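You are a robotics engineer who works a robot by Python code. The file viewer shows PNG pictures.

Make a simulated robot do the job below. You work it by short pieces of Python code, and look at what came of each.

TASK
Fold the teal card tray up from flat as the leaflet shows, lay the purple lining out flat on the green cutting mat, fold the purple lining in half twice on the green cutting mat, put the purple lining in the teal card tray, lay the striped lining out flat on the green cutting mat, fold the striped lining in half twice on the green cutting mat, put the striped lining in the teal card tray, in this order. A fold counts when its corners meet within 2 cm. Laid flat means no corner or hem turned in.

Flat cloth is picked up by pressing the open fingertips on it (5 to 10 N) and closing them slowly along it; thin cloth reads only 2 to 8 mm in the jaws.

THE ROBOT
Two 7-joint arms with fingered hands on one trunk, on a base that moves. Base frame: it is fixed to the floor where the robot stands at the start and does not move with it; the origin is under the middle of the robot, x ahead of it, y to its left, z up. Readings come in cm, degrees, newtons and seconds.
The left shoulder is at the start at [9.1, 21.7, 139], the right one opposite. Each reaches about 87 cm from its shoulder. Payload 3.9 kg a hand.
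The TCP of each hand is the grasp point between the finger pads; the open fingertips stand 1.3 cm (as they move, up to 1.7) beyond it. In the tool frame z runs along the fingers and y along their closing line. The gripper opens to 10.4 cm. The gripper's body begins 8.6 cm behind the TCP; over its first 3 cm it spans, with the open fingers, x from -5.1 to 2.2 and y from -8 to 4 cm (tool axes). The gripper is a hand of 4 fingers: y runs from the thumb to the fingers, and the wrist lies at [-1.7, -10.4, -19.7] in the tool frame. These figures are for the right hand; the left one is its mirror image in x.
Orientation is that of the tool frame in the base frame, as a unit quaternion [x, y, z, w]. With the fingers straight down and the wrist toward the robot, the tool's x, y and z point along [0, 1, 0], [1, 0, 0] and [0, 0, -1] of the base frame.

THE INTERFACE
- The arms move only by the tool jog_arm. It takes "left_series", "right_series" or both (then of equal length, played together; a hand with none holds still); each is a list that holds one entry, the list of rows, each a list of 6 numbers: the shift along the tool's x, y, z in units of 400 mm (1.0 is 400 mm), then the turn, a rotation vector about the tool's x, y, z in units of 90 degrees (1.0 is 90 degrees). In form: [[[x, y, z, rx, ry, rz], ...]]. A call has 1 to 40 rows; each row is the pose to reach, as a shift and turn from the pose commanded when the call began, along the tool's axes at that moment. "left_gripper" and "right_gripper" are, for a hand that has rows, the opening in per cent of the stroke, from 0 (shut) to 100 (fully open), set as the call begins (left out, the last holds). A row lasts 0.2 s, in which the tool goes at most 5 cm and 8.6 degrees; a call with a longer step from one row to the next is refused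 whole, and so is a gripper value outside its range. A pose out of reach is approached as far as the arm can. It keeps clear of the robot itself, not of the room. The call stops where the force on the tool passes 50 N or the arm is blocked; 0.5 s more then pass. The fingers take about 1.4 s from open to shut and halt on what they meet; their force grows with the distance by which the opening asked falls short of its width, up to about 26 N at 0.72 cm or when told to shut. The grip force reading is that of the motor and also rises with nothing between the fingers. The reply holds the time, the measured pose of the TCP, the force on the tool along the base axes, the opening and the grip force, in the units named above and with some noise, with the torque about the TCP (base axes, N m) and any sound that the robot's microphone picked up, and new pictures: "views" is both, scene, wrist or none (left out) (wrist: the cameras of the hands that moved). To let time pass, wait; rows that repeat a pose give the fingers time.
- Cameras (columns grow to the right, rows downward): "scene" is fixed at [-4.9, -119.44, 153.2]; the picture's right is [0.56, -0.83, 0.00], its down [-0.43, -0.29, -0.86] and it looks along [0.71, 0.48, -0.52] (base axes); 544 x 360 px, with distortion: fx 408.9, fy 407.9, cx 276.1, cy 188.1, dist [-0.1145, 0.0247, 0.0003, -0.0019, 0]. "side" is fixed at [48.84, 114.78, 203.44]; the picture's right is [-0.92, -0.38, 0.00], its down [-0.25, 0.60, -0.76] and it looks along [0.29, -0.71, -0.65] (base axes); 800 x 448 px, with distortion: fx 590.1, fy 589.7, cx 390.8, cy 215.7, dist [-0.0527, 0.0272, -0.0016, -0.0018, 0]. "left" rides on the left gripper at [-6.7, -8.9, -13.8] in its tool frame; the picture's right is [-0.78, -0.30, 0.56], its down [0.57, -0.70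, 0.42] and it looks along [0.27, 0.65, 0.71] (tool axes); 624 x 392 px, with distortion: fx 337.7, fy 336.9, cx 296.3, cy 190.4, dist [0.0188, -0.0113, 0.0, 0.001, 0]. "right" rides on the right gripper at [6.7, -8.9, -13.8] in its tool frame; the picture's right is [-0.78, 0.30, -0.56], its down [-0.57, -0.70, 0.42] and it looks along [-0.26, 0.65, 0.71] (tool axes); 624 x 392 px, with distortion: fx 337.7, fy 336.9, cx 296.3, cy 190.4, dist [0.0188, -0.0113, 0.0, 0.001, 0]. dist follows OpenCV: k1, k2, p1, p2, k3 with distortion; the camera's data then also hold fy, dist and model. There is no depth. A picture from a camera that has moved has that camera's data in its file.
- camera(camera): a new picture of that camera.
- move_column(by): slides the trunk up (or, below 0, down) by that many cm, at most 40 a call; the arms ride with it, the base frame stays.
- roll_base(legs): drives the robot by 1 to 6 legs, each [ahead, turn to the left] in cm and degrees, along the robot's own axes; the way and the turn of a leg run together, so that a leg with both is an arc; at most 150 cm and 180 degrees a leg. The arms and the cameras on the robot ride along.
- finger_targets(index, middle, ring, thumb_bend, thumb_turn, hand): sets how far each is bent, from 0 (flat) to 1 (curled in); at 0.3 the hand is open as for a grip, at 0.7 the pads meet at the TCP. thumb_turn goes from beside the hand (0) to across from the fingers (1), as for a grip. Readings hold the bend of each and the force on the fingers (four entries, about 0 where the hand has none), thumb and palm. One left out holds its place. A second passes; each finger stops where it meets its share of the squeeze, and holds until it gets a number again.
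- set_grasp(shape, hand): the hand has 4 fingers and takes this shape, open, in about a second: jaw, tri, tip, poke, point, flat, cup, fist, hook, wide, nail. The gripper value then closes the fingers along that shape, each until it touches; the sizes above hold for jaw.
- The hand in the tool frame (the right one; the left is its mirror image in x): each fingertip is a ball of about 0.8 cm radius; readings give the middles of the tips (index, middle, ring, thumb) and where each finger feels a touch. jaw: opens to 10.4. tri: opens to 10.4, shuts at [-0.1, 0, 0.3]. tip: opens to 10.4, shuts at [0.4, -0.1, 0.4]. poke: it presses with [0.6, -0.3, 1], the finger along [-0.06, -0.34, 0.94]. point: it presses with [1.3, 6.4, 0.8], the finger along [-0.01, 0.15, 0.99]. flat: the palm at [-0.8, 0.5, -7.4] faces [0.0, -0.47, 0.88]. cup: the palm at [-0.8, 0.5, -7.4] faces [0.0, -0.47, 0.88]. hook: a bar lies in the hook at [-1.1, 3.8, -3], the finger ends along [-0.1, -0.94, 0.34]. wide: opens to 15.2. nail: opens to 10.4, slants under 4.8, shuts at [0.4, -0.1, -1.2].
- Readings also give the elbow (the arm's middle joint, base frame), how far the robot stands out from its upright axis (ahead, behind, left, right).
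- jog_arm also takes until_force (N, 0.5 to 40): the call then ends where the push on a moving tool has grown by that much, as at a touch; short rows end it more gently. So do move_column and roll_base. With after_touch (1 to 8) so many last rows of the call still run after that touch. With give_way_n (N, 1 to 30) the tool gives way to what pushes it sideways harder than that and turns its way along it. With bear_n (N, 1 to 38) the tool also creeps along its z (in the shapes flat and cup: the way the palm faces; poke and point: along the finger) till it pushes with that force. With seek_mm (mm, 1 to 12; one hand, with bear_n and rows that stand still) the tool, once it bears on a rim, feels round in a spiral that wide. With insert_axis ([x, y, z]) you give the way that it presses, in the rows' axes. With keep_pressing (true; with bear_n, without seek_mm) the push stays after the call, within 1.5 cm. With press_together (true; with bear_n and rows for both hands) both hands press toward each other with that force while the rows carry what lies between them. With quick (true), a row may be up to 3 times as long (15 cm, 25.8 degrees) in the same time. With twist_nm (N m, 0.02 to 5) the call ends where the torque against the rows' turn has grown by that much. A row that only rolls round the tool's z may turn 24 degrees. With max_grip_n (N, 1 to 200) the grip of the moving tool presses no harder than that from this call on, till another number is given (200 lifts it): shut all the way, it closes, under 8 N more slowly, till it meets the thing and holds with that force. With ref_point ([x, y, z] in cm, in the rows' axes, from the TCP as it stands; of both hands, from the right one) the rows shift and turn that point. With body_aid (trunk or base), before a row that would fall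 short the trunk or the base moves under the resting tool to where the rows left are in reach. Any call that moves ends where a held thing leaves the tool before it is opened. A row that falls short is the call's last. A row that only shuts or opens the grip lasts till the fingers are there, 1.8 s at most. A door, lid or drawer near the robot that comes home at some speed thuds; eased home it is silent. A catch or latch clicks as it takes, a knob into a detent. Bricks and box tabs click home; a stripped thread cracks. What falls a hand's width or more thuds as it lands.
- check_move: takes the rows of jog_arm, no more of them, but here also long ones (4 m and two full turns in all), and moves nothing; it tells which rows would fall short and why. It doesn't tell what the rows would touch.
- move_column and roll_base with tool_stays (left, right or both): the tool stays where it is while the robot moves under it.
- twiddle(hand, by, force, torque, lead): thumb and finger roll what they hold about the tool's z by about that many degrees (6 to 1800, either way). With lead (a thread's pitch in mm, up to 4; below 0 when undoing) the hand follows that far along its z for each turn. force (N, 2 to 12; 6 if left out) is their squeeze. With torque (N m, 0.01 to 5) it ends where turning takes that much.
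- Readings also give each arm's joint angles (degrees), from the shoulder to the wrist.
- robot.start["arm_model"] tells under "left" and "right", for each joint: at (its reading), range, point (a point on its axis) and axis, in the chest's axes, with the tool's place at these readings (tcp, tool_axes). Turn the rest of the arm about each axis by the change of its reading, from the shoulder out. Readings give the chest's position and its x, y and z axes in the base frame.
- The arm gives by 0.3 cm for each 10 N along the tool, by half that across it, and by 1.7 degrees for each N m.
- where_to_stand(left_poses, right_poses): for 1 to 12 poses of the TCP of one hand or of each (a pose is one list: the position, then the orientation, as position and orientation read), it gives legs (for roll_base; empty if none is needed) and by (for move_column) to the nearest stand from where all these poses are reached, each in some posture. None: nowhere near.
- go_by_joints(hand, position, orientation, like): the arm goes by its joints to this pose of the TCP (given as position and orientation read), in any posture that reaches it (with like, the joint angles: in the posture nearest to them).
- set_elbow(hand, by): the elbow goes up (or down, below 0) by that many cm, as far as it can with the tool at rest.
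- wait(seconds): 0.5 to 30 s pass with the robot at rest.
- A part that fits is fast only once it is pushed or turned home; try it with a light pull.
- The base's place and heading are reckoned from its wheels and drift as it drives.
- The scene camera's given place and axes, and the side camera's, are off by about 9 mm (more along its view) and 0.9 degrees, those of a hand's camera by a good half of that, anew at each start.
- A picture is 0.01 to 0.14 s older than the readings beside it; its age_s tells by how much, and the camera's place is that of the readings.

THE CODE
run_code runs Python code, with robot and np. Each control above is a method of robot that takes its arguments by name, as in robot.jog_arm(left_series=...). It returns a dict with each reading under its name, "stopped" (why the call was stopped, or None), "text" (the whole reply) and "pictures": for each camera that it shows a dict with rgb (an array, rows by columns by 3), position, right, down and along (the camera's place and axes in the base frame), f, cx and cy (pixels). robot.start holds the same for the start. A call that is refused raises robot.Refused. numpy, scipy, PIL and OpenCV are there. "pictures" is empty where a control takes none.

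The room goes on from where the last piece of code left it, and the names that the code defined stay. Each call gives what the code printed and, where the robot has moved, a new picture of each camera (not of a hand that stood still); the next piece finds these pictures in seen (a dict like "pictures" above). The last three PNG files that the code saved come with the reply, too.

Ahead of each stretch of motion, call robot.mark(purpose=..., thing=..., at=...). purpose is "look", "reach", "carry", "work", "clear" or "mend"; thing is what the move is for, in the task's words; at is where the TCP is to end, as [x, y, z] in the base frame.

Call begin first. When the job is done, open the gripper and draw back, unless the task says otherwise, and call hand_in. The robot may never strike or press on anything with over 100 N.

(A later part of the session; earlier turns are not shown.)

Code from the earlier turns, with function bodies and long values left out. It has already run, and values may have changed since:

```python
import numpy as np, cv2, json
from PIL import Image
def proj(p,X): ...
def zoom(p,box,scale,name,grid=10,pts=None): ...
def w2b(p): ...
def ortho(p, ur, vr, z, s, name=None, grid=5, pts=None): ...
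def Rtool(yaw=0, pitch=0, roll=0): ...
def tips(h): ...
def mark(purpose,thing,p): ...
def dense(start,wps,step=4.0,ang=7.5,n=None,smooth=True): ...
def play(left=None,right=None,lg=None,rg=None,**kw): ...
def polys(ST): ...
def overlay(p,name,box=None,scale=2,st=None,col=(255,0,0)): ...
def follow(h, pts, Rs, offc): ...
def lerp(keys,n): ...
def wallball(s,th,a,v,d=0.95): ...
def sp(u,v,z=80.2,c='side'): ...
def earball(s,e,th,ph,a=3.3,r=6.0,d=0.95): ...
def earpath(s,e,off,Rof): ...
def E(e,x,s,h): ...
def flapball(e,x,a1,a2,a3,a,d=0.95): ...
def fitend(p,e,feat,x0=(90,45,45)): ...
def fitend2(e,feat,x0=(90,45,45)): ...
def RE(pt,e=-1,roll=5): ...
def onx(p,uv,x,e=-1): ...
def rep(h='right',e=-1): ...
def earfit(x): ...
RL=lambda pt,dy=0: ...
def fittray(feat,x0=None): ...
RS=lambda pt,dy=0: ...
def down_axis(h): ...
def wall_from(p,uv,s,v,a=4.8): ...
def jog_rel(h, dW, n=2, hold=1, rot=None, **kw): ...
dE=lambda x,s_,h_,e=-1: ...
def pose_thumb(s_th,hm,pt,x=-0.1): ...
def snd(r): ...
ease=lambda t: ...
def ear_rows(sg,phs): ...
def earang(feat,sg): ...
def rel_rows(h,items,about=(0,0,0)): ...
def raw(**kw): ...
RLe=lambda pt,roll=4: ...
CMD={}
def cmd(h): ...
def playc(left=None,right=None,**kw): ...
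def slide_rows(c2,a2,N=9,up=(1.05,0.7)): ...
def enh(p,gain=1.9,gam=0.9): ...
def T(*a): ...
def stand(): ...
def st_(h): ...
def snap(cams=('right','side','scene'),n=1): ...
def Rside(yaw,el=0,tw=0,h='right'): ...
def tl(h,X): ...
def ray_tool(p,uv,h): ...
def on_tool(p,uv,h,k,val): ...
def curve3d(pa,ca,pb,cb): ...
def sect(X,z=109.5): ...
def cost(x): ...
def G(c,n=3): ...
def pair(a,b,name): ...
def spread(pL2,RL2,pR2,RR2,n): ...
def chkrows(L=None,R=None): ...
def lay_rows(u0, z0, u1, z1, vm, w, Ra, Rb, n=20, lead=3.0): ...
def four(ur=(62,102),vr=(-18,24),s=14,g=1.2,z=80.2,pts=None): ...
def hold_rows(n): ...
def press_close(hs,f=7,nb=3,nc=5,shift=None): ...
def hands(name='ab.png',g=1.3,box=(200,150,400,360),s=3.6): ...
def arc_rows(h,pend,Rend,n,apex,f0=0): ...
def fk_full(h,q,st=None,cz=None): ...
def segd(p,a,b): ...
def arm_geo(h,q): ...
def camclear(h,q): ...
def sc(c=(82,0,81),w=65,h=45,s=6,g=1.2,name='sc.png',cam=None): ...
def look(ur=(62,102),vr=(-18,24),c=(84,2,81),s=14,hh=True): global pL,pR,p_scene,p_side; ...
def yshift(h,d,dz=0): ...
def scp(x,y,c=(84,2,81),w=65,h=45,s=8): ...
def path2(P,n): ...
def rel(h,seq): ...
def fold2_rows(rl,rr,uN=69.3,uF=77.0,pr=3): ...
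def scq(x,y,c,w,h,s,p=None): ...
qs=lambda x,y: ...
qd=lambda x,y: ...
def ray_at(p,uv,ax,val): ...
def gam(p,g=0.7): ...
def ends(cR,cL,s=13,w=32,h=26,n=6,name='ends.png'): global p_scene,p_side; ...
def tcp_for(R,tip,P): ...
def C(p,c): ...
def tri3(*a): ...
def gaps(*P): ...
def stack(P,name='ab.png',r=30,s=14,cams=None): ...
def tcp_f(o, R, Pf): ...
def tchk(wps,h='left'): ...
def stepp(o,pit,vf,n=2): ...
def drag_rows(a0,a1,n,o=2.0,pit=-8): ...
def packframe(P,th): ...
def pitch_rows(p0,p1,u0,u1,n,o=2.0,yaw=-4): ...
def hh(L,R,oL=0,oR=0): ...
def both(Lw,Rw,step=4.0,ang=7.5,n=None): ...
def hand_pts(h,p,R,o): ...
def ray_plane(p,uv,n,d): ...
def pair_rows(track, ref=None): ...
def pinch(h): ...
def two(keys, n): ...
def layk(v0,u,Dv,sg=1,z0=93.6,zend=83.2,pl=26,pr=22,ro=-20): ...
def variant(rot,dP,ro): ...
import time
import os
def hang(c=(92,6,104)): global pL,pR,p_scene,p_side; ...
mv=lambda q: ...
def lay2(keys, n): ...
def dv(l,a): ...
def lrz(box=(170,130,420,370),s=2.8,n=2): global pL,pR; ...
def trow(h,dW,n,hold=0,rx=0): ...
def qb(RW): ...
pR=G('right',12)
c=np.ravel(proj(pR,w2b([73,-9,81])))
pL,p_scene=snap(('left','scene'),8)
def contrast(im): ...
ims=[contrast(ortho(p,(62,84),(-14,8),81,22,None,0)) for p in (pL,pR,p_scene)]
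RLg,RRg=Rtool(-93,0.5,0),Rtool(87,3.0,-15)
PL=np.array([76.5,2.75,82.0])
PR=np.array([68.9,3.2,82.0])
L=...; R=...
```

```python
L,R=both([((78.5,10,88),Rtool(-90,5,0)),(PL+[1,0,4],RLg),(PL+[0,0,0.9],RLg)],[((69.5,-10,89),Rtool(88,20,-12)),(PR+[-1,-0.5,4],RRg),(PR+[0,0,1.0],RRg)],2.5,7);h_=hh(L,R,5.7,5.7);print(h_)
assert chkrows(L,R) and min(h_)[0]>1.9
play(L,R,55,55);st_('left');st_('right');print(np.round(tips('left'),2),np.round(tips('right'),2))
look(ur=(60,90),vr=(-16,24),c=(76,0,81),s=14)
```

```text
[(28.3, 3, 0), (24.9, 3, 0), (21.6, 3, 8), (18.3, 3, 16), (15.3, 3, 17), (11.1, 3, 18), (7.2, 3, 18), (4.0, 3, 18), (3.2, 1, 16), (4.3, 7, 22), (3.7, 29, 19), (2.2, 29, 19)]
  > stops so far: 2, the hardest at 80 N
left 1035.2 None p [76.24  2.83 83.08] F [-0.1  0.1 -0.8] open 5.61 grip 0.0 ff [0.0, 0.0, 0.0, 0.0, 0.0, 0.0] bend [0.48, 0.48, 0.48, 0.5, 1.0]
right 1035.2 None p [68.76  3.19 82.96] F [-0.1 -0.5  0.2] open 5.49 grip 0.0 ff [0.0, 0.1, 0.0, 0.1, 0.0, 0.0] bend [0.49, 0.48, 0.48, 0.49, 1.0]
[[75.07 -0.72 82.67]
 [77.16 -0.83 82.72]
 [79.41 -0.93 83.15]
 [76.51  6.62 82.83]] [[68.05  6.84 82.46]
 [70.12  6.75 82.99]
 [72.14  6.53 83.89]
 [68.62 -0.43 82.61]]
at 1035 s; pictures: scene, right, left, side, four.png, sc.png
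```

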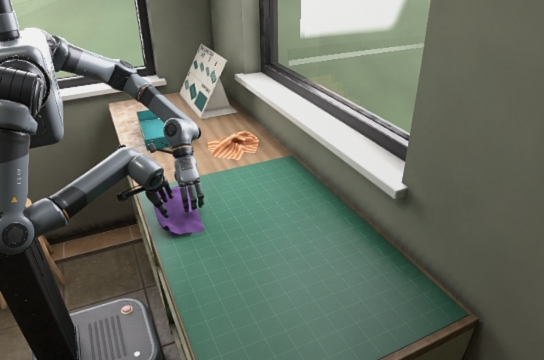

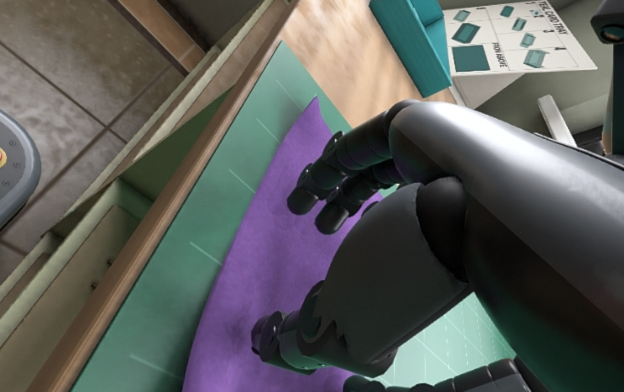

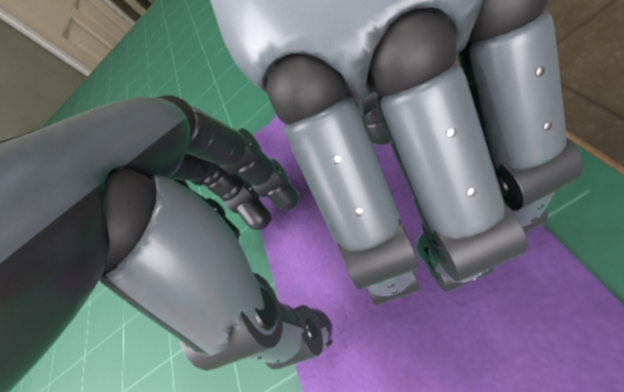

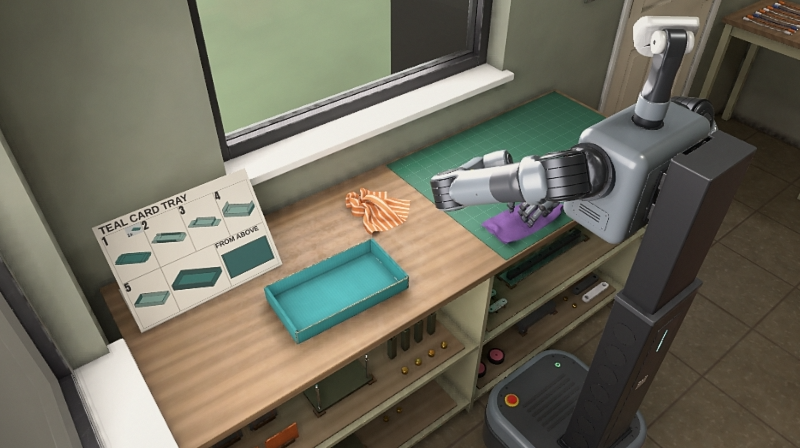

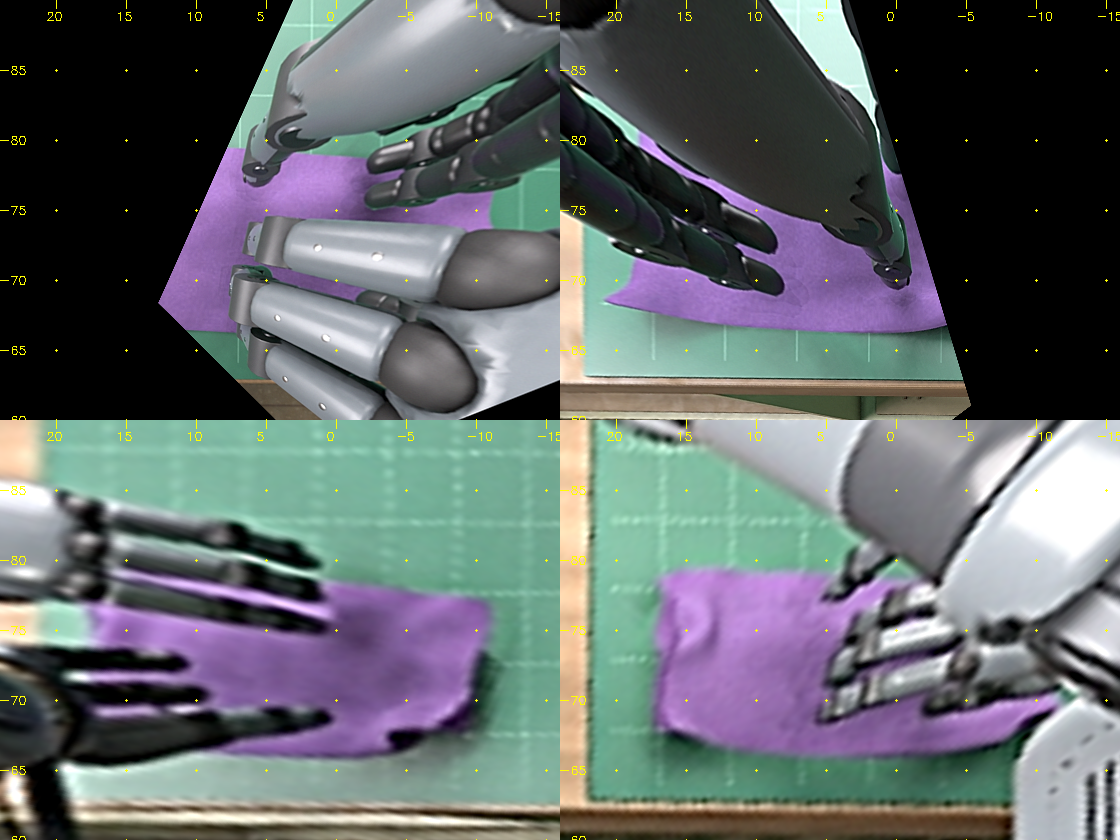

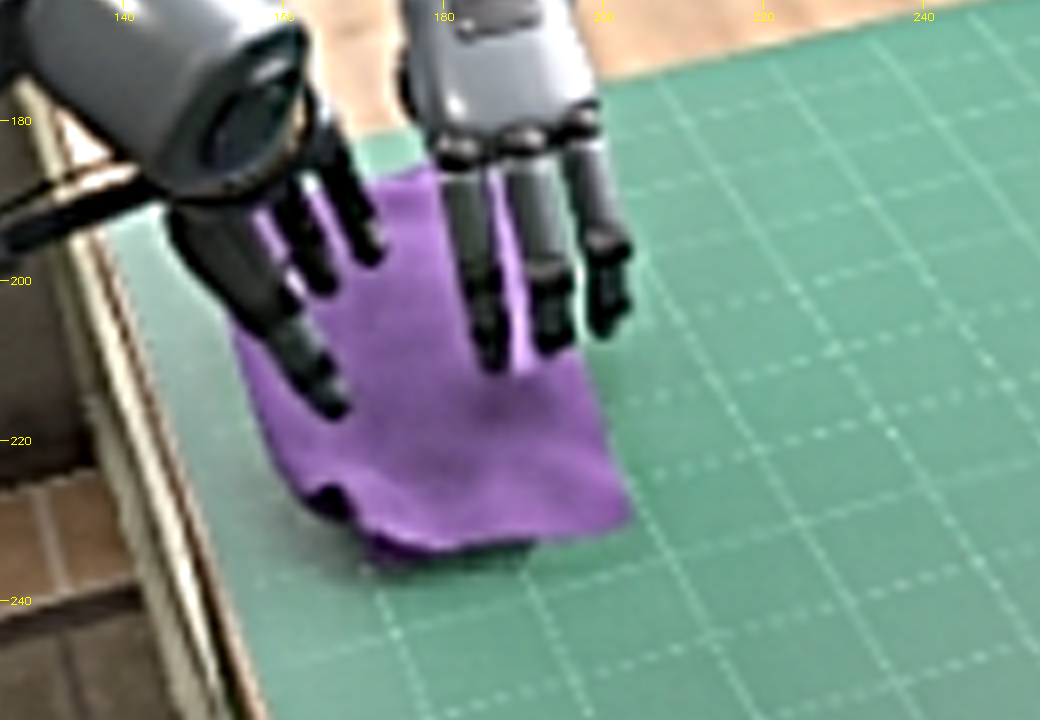

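```python
mark('work','purple lining',(69,3,94))
raw(left_series=trow('left',(0.15,-0.1,-1.1),2,4,-0.9),right_series=trow('right',(0,0,-1.0),2,4,-0.9),bear_n=7);st_('left');st_('right')
print(np.round(tips('left'),2),np.round(tips('right'),2))
```

```text
> stops so far: 2, the hardest at 80 N
left 1036.9 None p [76.57  2.7  81.66] F [0.5 0.5 6.6] open 5.73 grip 0.1 ff [0.1, 0.0, 0.0, 0.0, 0.0, 0.1] bend [0.48, 0.48, 0.48, 0.48, 1.0]
right 1036.9 None p [68.85  3.21 81.84] F [-2.3 -0.5  8.1] open 5.85 grip 0.1 ff [0.1, 0.0, 0.0, 0.0, 6.1, 0.0] bend [0.49, 0.48, 0.48, 0.46, 1.0]
[[75.4  -0.85 81.29]
 [77.48 -0.96 81.35]
 [79.73 -1.06 81.78]
 [76.72  6.43 81.34]] [[68.13  6.86 81.35]
 [70.19  6.78 81.91]
 [72.2   6.56 82.83]
 [68.71 -0.57 81.3 ]]
at 1037 s; pictures: scene, right, left, side
```

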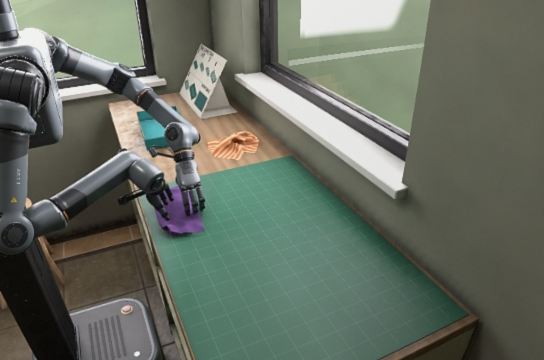

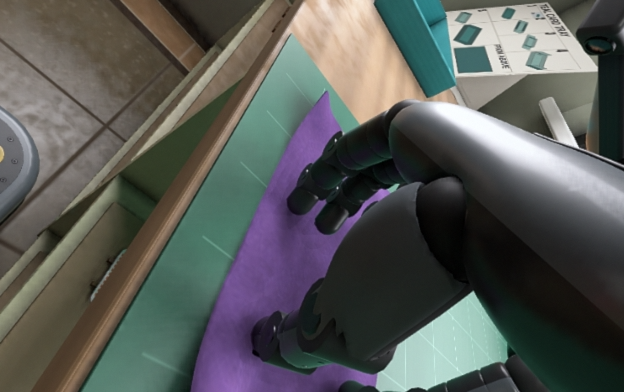

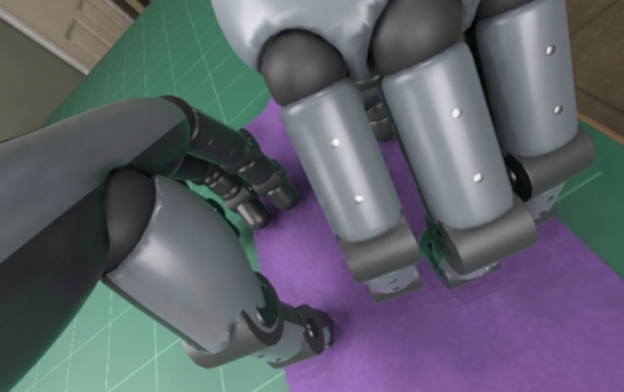

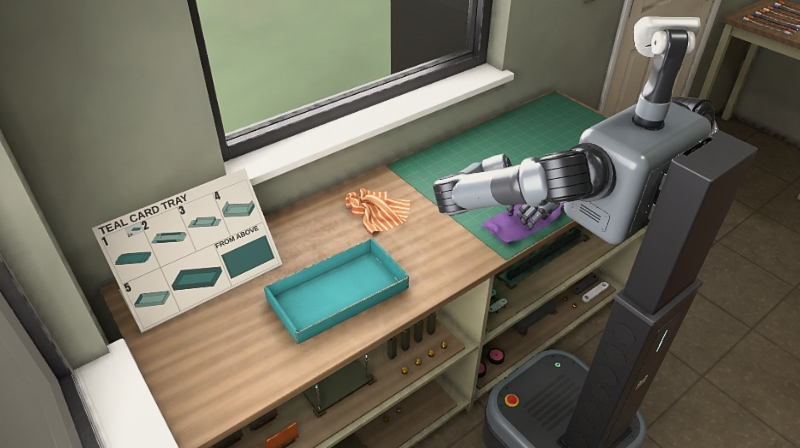

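```python
raw(left_series=hold_rows(2),right_series=trow('right',(0,0,0),1,1,1.3),bear_n=7);st_('left');st_('right')
raw(left_series=hold_rows(5),right_series=hold_rows(5),left_gripper=0.,right_gripper=0.,bear_n=7);st_('left');st_('right')
time.sleep(0.6)
CMD['left']=CMD['right']=None
look(ur=(60,90),vr=(-16,24),c=(76,0,81),s=14);print(np.round(tips('left'),2),np.round(tips('right'),2))
```

```text
> stops so far: 2, the hardest at 80 N
left 1037.9 None p [76.55  2.7  81.7 ] F [-1.1  0.4  9.6] open 5.97 grip 5.5 ff [0.0, 0.0, 0.1, 0.1, 0.0, 0.0] bend [0.48, 0.48, 0.48, 0.46, 1.0]
right 1037.9 None p [68.87  3.28 81.7 ] F [-0.5 -1.1  6.4] open 5.67 grip 0.0 ff [0.0, 0.1, 0.1, 0.0, 4.1, 0.0] bend [0.49, 0.48, 0.48, 0.48, 1.0]
  > stops so far: 2, the hardest at 80 N
left 1039.6 None p [76.4   2.57 81.56] F [ 0.  -2.6  8.1] open 1.23 grip 25.9 ff [0.1, 0.0, 0.0, 0.0, 0.0, 0.1] bend [0.67, 0.67, 0.7, 0.67, 1.0]
right 1039.6 None p [68.88  3.38 81.73] F [0.  2.8 8.4] open 1.36 grip 0.0 ff [3.2, 0.0, 0.0, 0.0, 0.0, 0.0] bend [0.61, 0.68, 0.66, 0.63, 1.0]
[[75.49  1.32 81.35]
 [77.49  1.23 81.28]
 [79.35  1.66 81.47]
 [76.15  2.78 81.78]] [[68.33  5.21 81.16]
 [70.08  4.36 81.61]
 [71.97  4.39 82.59]
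 [68.86  1.48 81.3 ]]
at 1041 s; pictures: scene, right, left, side, four.png, sc.png
```

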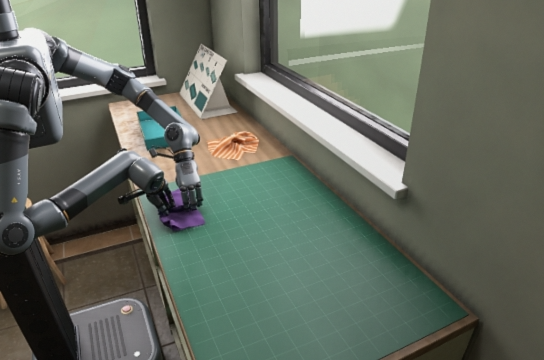

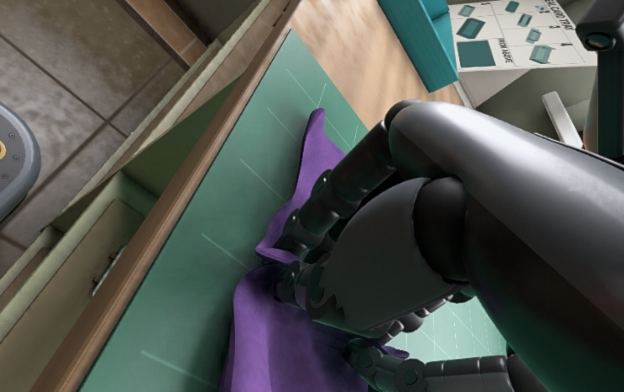

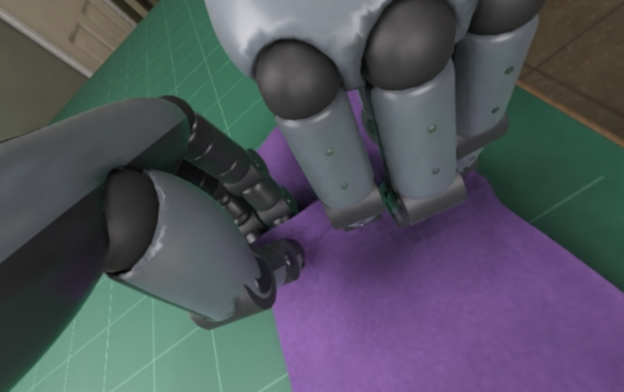

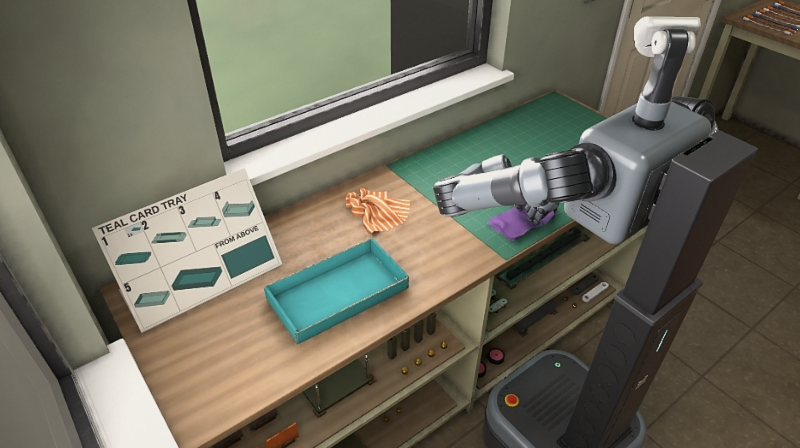

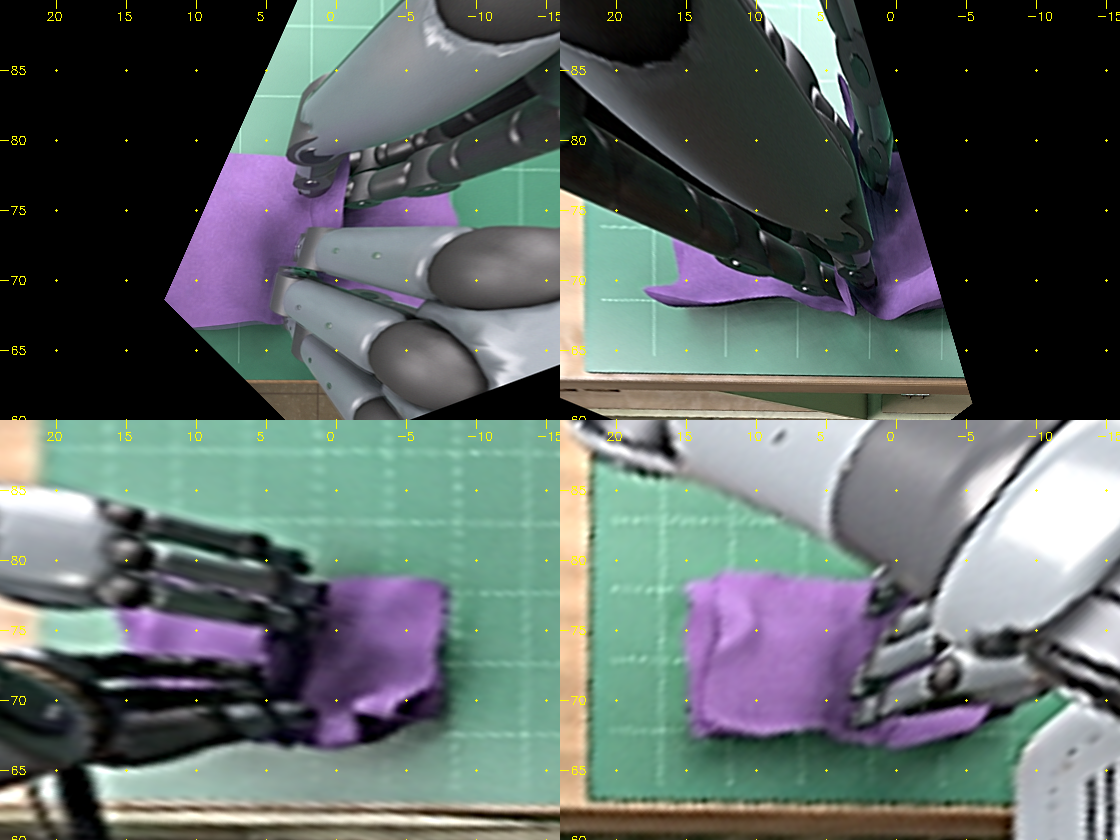

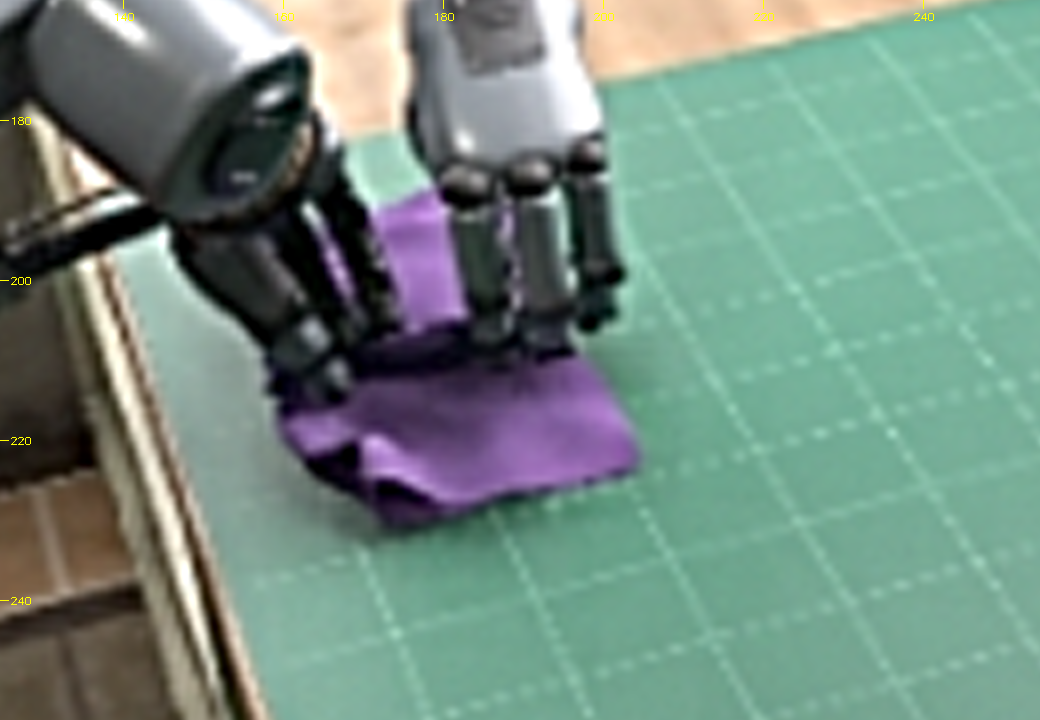

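```python
(a,Ra),(b,Rb)=cmd('left'),cmd('right');print(a,b)
m=(a+b)/2;d=a-b
K=[(m+[0,0,2],d,Ra,Rb),(m+[0.3,-0.8,7],np.array([7.7,-0.3,0]),Rtool(-92,6,0),Rtool(88,-3,-17)),((73.3,1.0,95.3),np.array([7.8,0.3,0]),Rtool(-90,24,0),Rtool(90,-21,-20))]
L,R=lay2(K,12);h_=hh(L,R,1,1);print(h_);assert chkrows(L,R) and min(h_)[0]>1.5
play(L,R,0,0);st_('left');st_('right')
time.sleep(1);pL,pR,p_side,p_scene=snap(('left','right','side','scene'),3)
sc((73,1,87),w=38,h=38,s=10,g=1.6);sc((73,1,87),w=38,h=38,s=10,g=1.4,name='sd.png',cam=p_side);pair('sc.png','sd.png','a.png');os.remove('sc.png');os.remove('sd.png')
Image.fromarray(np.hstack([gam(enh(pL,1.2),.8)['rgb'],gam(enh(pR,1.2),.8)['rgb']])).resize((1872,588)).save('lr.png')
```

```text
[76.4013251   2.60933527 81.31836777] [68.91457097  3.34383293 81.48834867]
[(2.2, 29, 19), (2.2, 29, 19), (2.3, 29, 19), (2.4, 29, 19), (2.5, 29, 19), (2.6, 27, 18), (2.7, 25, 16), (2.7, 25, 16), (2.8, 25, 16), (2.8, 25, 16), (2.8, 25, 16), (2.8, 25, 16)]
  > stops so far: 2, the hardest at 80 N
left 1044.0 None p [77.48  1.36 95.04] F [-2.   0.3  0.5] open 0.33 grip 25.7 ff [0.0, 0.1, 0.0, 0.0, 0.0, 0.0] bend [0.65, 0.67, 0.71, 0.69, 1.0]
right 1044.0 None p [69.48  0.58 95.21] F [ 2.5  0.7 -0.9] open 0.0 grip 19.7 ff [0.0, 0.0, 0.0, 0.1, 0.0, 0.0] bend [0.7, 0.7, 0.71, 0.7, 1.0]
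at 1045 s; pictures: scene, right, left, side, a.png, lr.png
```

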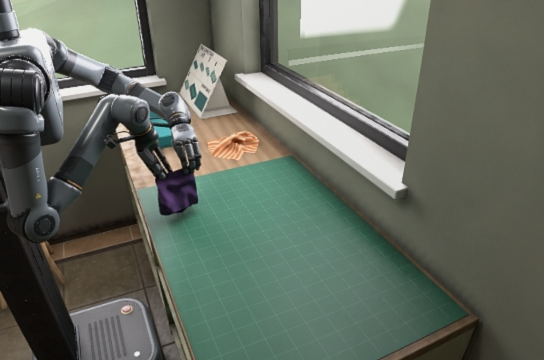

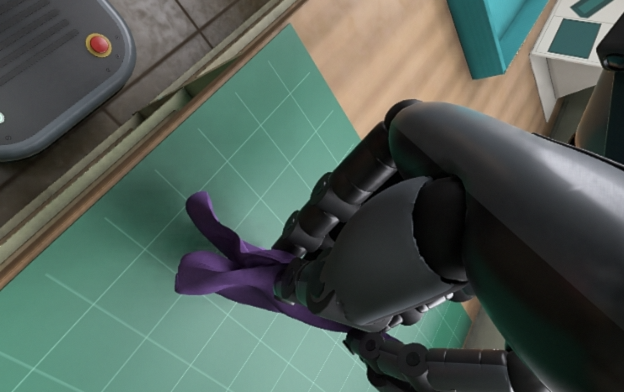

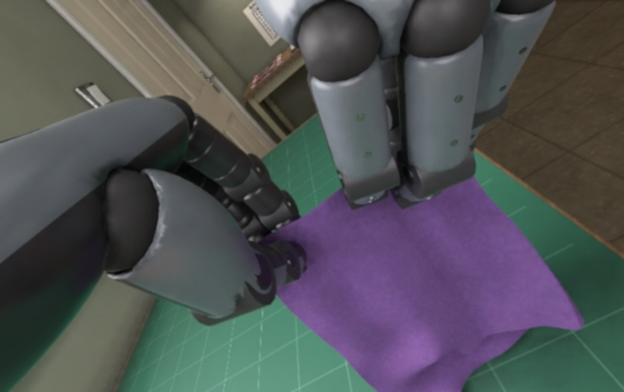

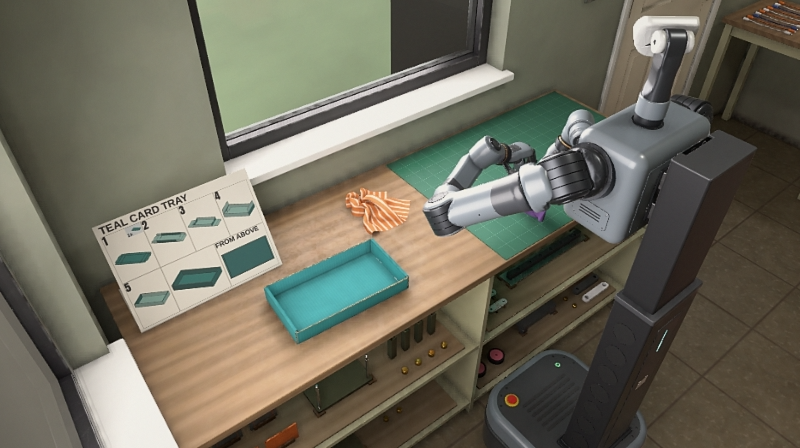

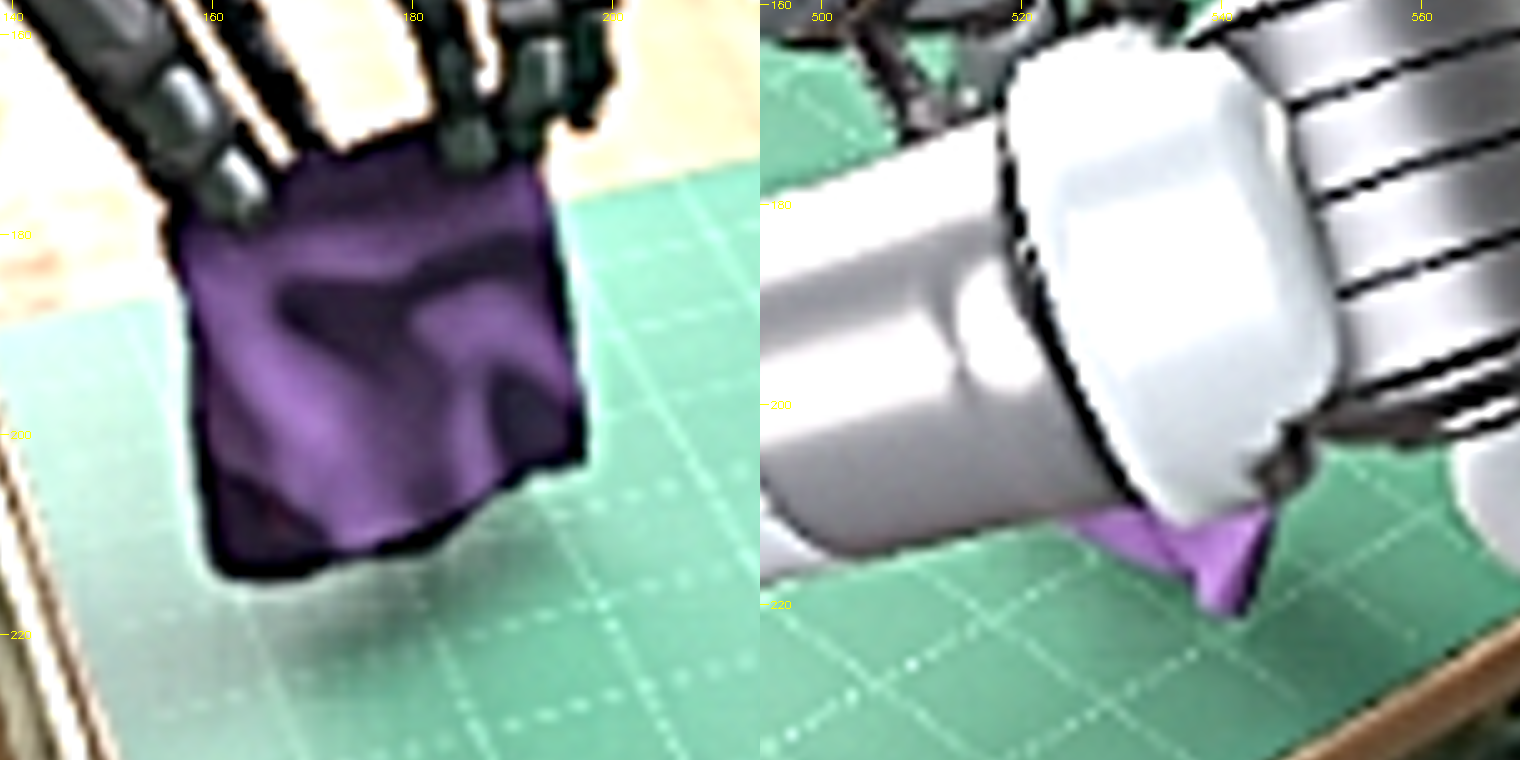

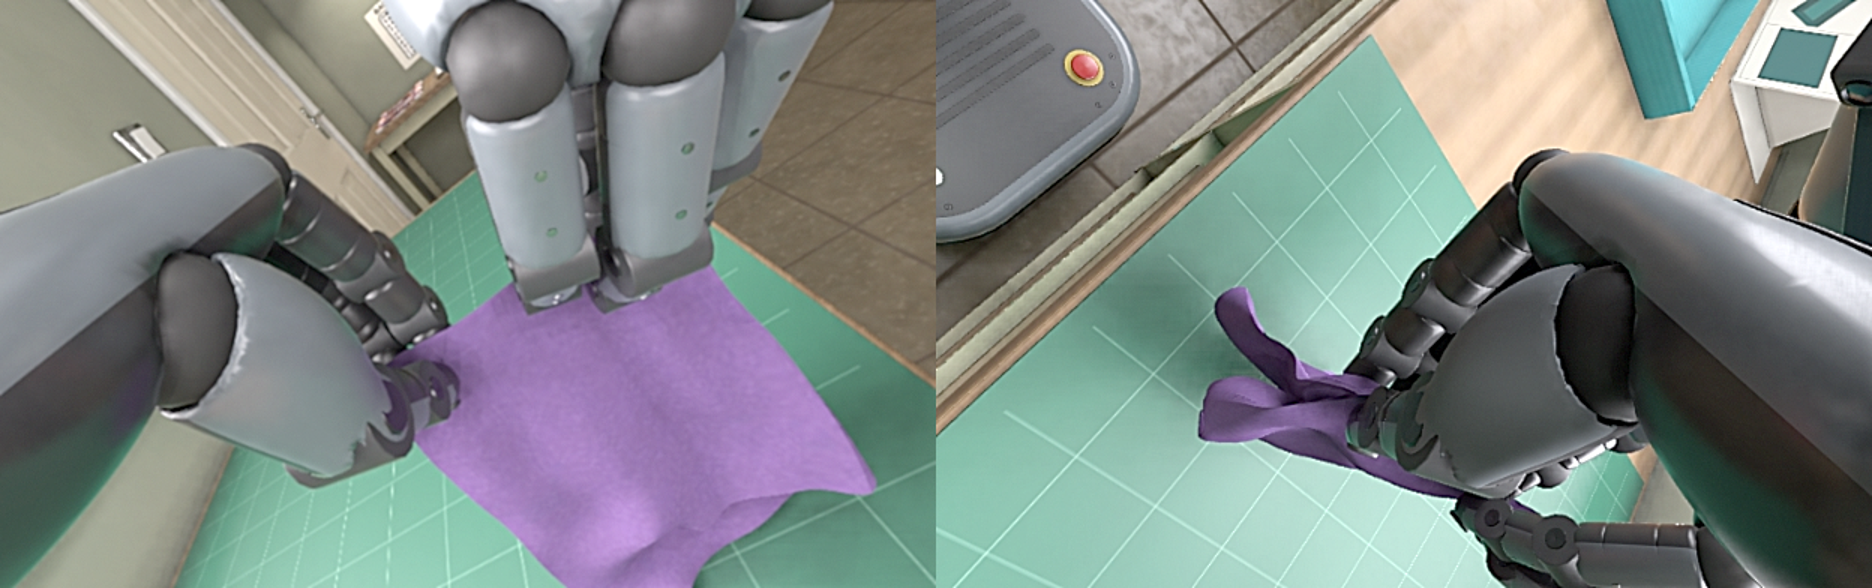

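```python
print('lead near',T((pL,(583,326)),(pR,(203,192)),(p_side,(541,221))))
print('trail near',T((pR,(176,292)),(p_scene,(161,214))))
print('lead mid', T((pL,(540,235)),(pR,(240,238))))
print([ray_at(pL,(465,380),0,u).tolist() for u in (74,76,78)],[ray_at(p_scene,(197,203),0,u).tolist() for u in (78,79,80)])
```

```text
lead near (array([67.4,  2.8, 82.2]), array([[-3.2, -5.9],
       [-4.9, -3.1],
       [-1.9, -0.5]]))
trail near (array([68. , -4.5, 86.1]), array([[-22.9, -10.7],
       [  4.2,  -3.7]]))
lead mid (array([68. ,  1.4, 89.2]), array([[-36.2,  -3.3],
       [ -6.1, -21.8]]))
[[74.0, 4.0, 84.0], [76.0, -2.1, 72.8], [78.0, -8.2, 61.6]] [[78.0, -2.8, 84.7], [79.0, 1.7, 81.7], [80.0, 6.1, 78.8]]
at 1045 s; pictures: none, as the robot has not moved
```

```python
Dv=np.array([7.7,0.3,0])
pth=[(73,0.2,94.4,42),(72.8,2.2,92.7,42),(72.5,5,91.3,40),(72.2,8,89.5,35),(71.9,11,87.2,28),(71.7,13.5,85,20),(71.5,15.3,83.4,15),(71.5,16,83.0,14)]
K=[((u,v,z),Dv,Rtool(-90,2+ro,0),Rtool(90,-ro+2,-20)) for u,v,z,ro in pth]
L,R=lay2(K,22);h_=hh(L,R,1,1);print(min(h_));assert chkrows(L,R) and min(h_)[0]>1.5
mark('work','purple lining',R[-1][0])
play(L,R);st_('left');st_('right')
look(ur=(60,86),vr=(-6,24),c=(72,10,81),s=18)
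Image.fromarray(np.hstack([gam(enh(pL,1.2),.8)['rgb'],gam(enh(pR,1.2),.8)['rgb']])).resize((1872,588)).save('lr.png')
```

```text
(2.7, 25, 16)
  > stops so far: 2, the hardest at 80 N
left 1050.2 None p [75.11 16.16 83.22] F [-0.1  0.4  0.1] open 0.33 grip 26.5 ff [0.1, 0.0, 0.1, 0.0, 0.0, 0.0] bend [0.66, 0.67, 0.71, 0.69, 1.0]
right 1050.2 None p [67.84 16.02 83.01] F [-0.3 -1.   0.3] open 0.0 grip 11.9 ff [0.1, 0.0, 0.0, 0.0, 0.0, 0.0] bend [0.7, 0.7, 0.72, 0.7, 1.0]
at 1050 s; pictures: scene, right, left, side, four.png, sc.png, lr.png
```

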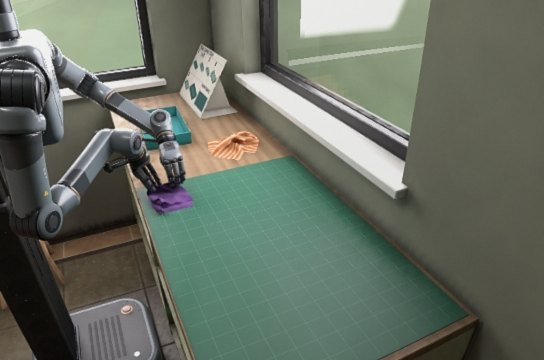

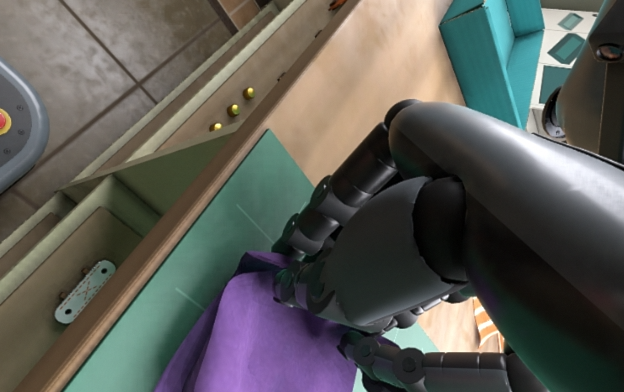

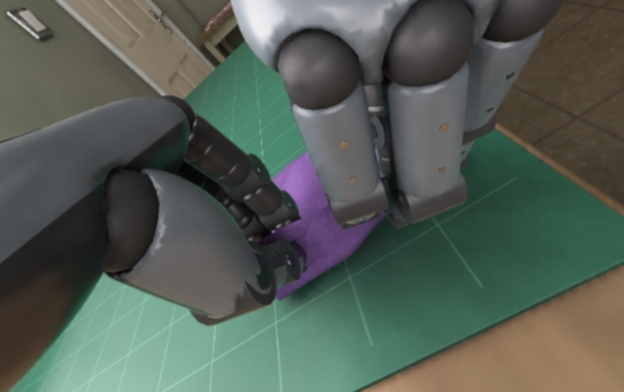

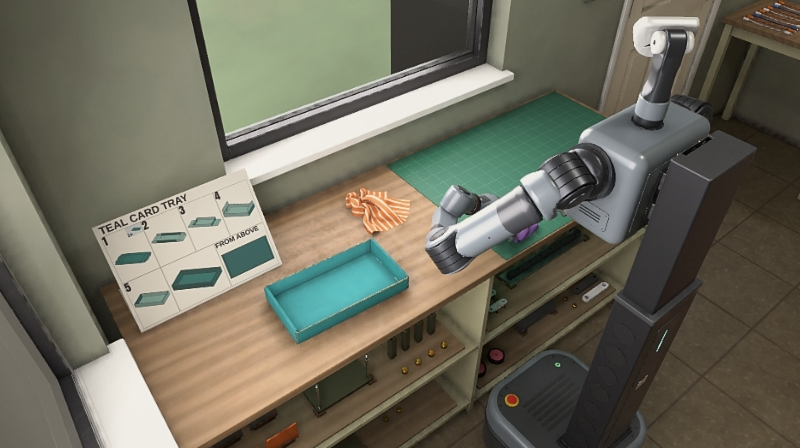

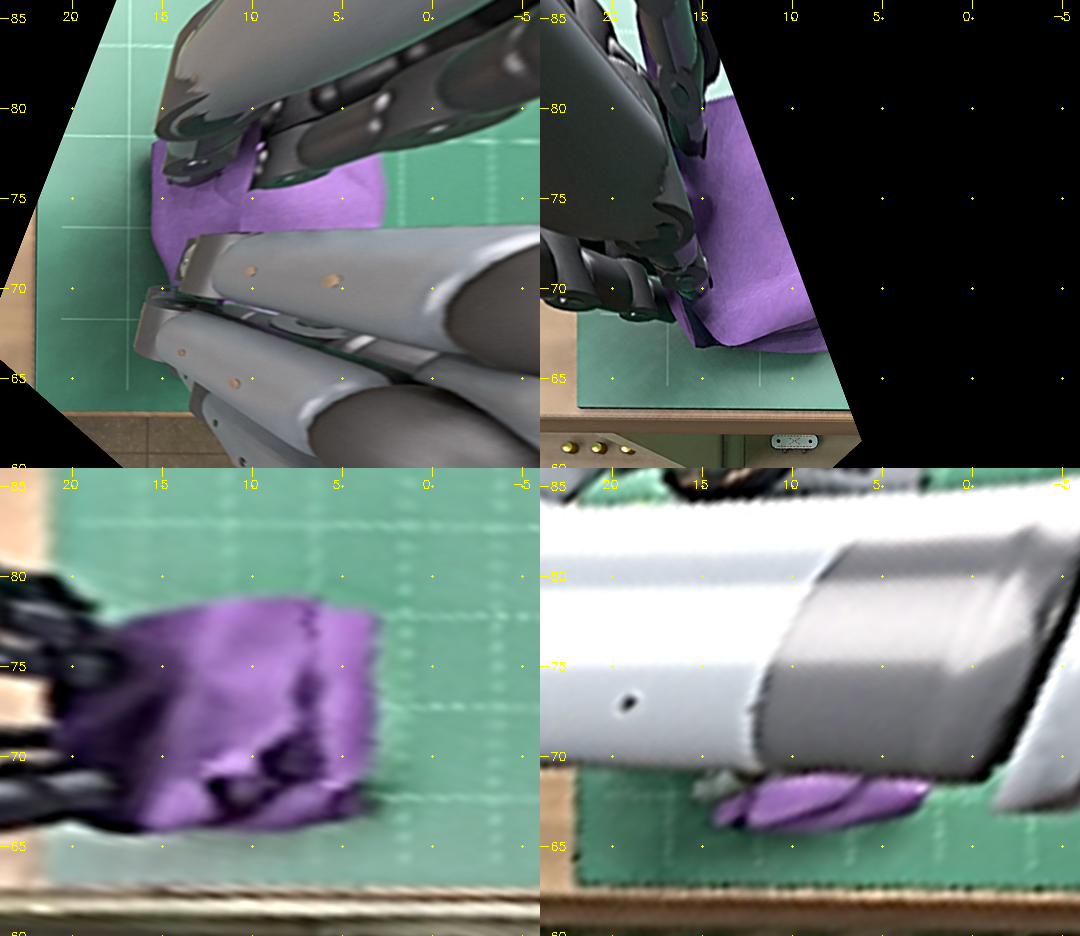

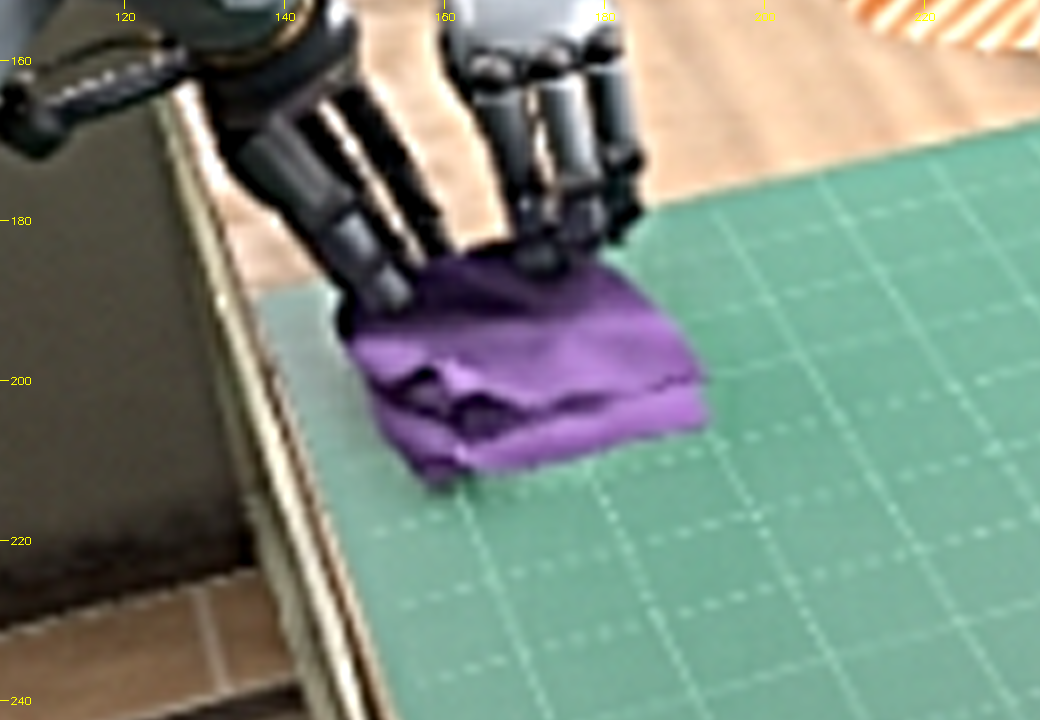

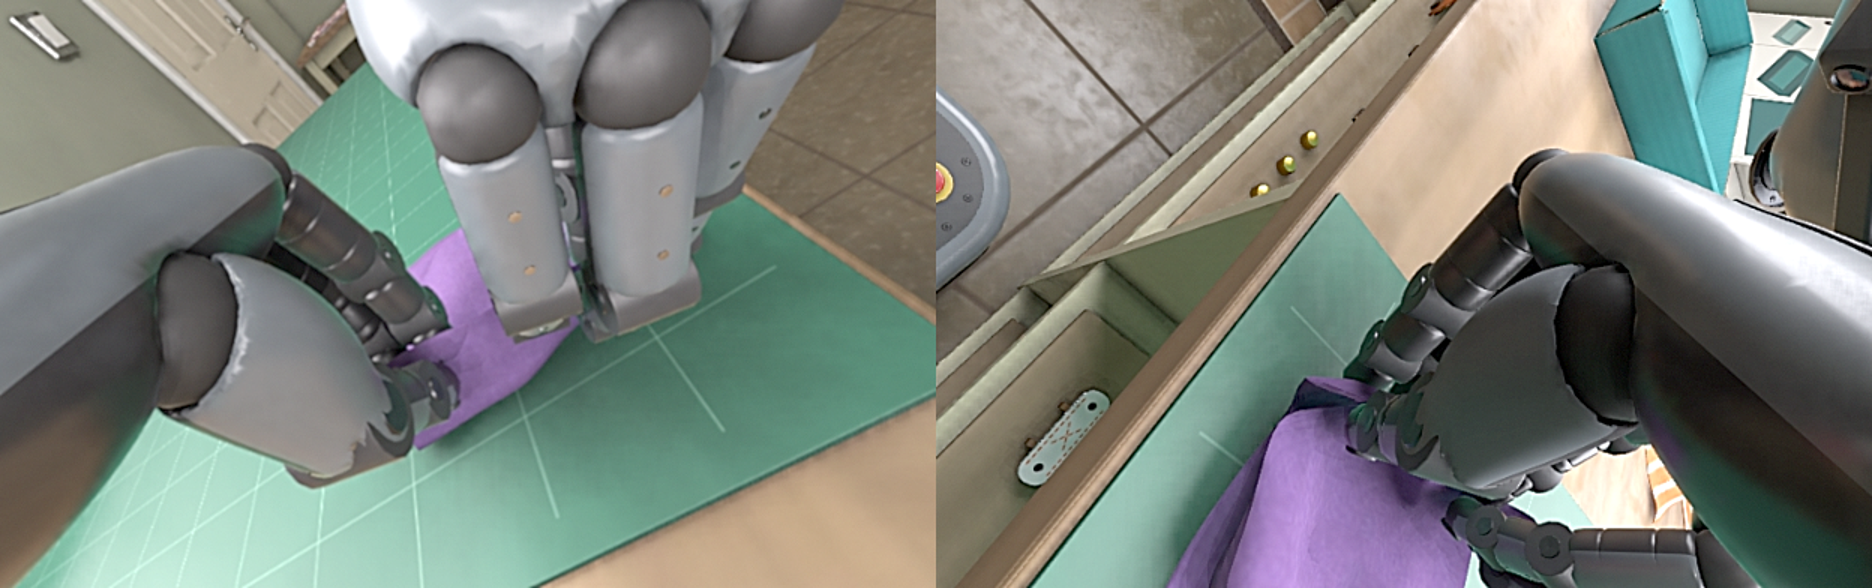

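```python
Dv=np.array([7.6,0.2,0])
pth=[(71.5,15,85.5,8),(71.6,12.5,88.5,-8),(71.7,10,90.8,-28)]
K=[((u,v,z),Dv,Rtool(-90,2+ro,0),Rtool(90,-ro+2,-20)) for u,v,z,ro in pth]
L,R=lay2(K,11);h_=hh(L,R,1,1);print(min(h_));assert chkrows(L,R) and min(h_)[0]>1.5
mark('mend','purple lining',R[-1][0])
play(L,R);st_('left');st_('right')
def packview(c=(72,7,83)):
    global pL,pR,p_side,p_scene
    pL,pR,p_side,p_scene=snap(('left','right','side','scene'),4)
    sc(c,w=30,h=26,s=14,g=1.5);sc(c,w=26,h=26,s=14,g=1.3,name='sd.png',cam=p_side);pair('sc.png','sd.png','a.png');os.remove('sc.png');os.remove('sd.png')
    Image.fromarray(np.hstack([gam(enh(pL,1.2),.8)['rgb'],gam(enh(pR,1.3),.75)['rgb']])).resize((1872,588)).save('lr.png')
packview()
```

```text
(2.4, 25, 16)
  > stops so far: 2, the hardest at 80 N
left 1053.0 None p [75.45  9.93 90.81] F [-1.2  0.2 -0.3] open 0.32 grip 26.1 ff [0.0, 0.0, 0.0, 0.1, 0.0, 0.0] bend [0.66, 0.67, 0.71, 0.69, 1.0]
right 1053.0 None p [67.67  9.9  90.58] F [ 0.3  1.  -0.1] open 0.0 grip 11.6 ff [0.0, 0.1, 0.0, 0.0, 0.1, 0.0] bend [0.7, 0.7, 0.72, 0.7, 1.0]
at 1053 s; pictures: scene, right, left, side, a.png, lr.png
```

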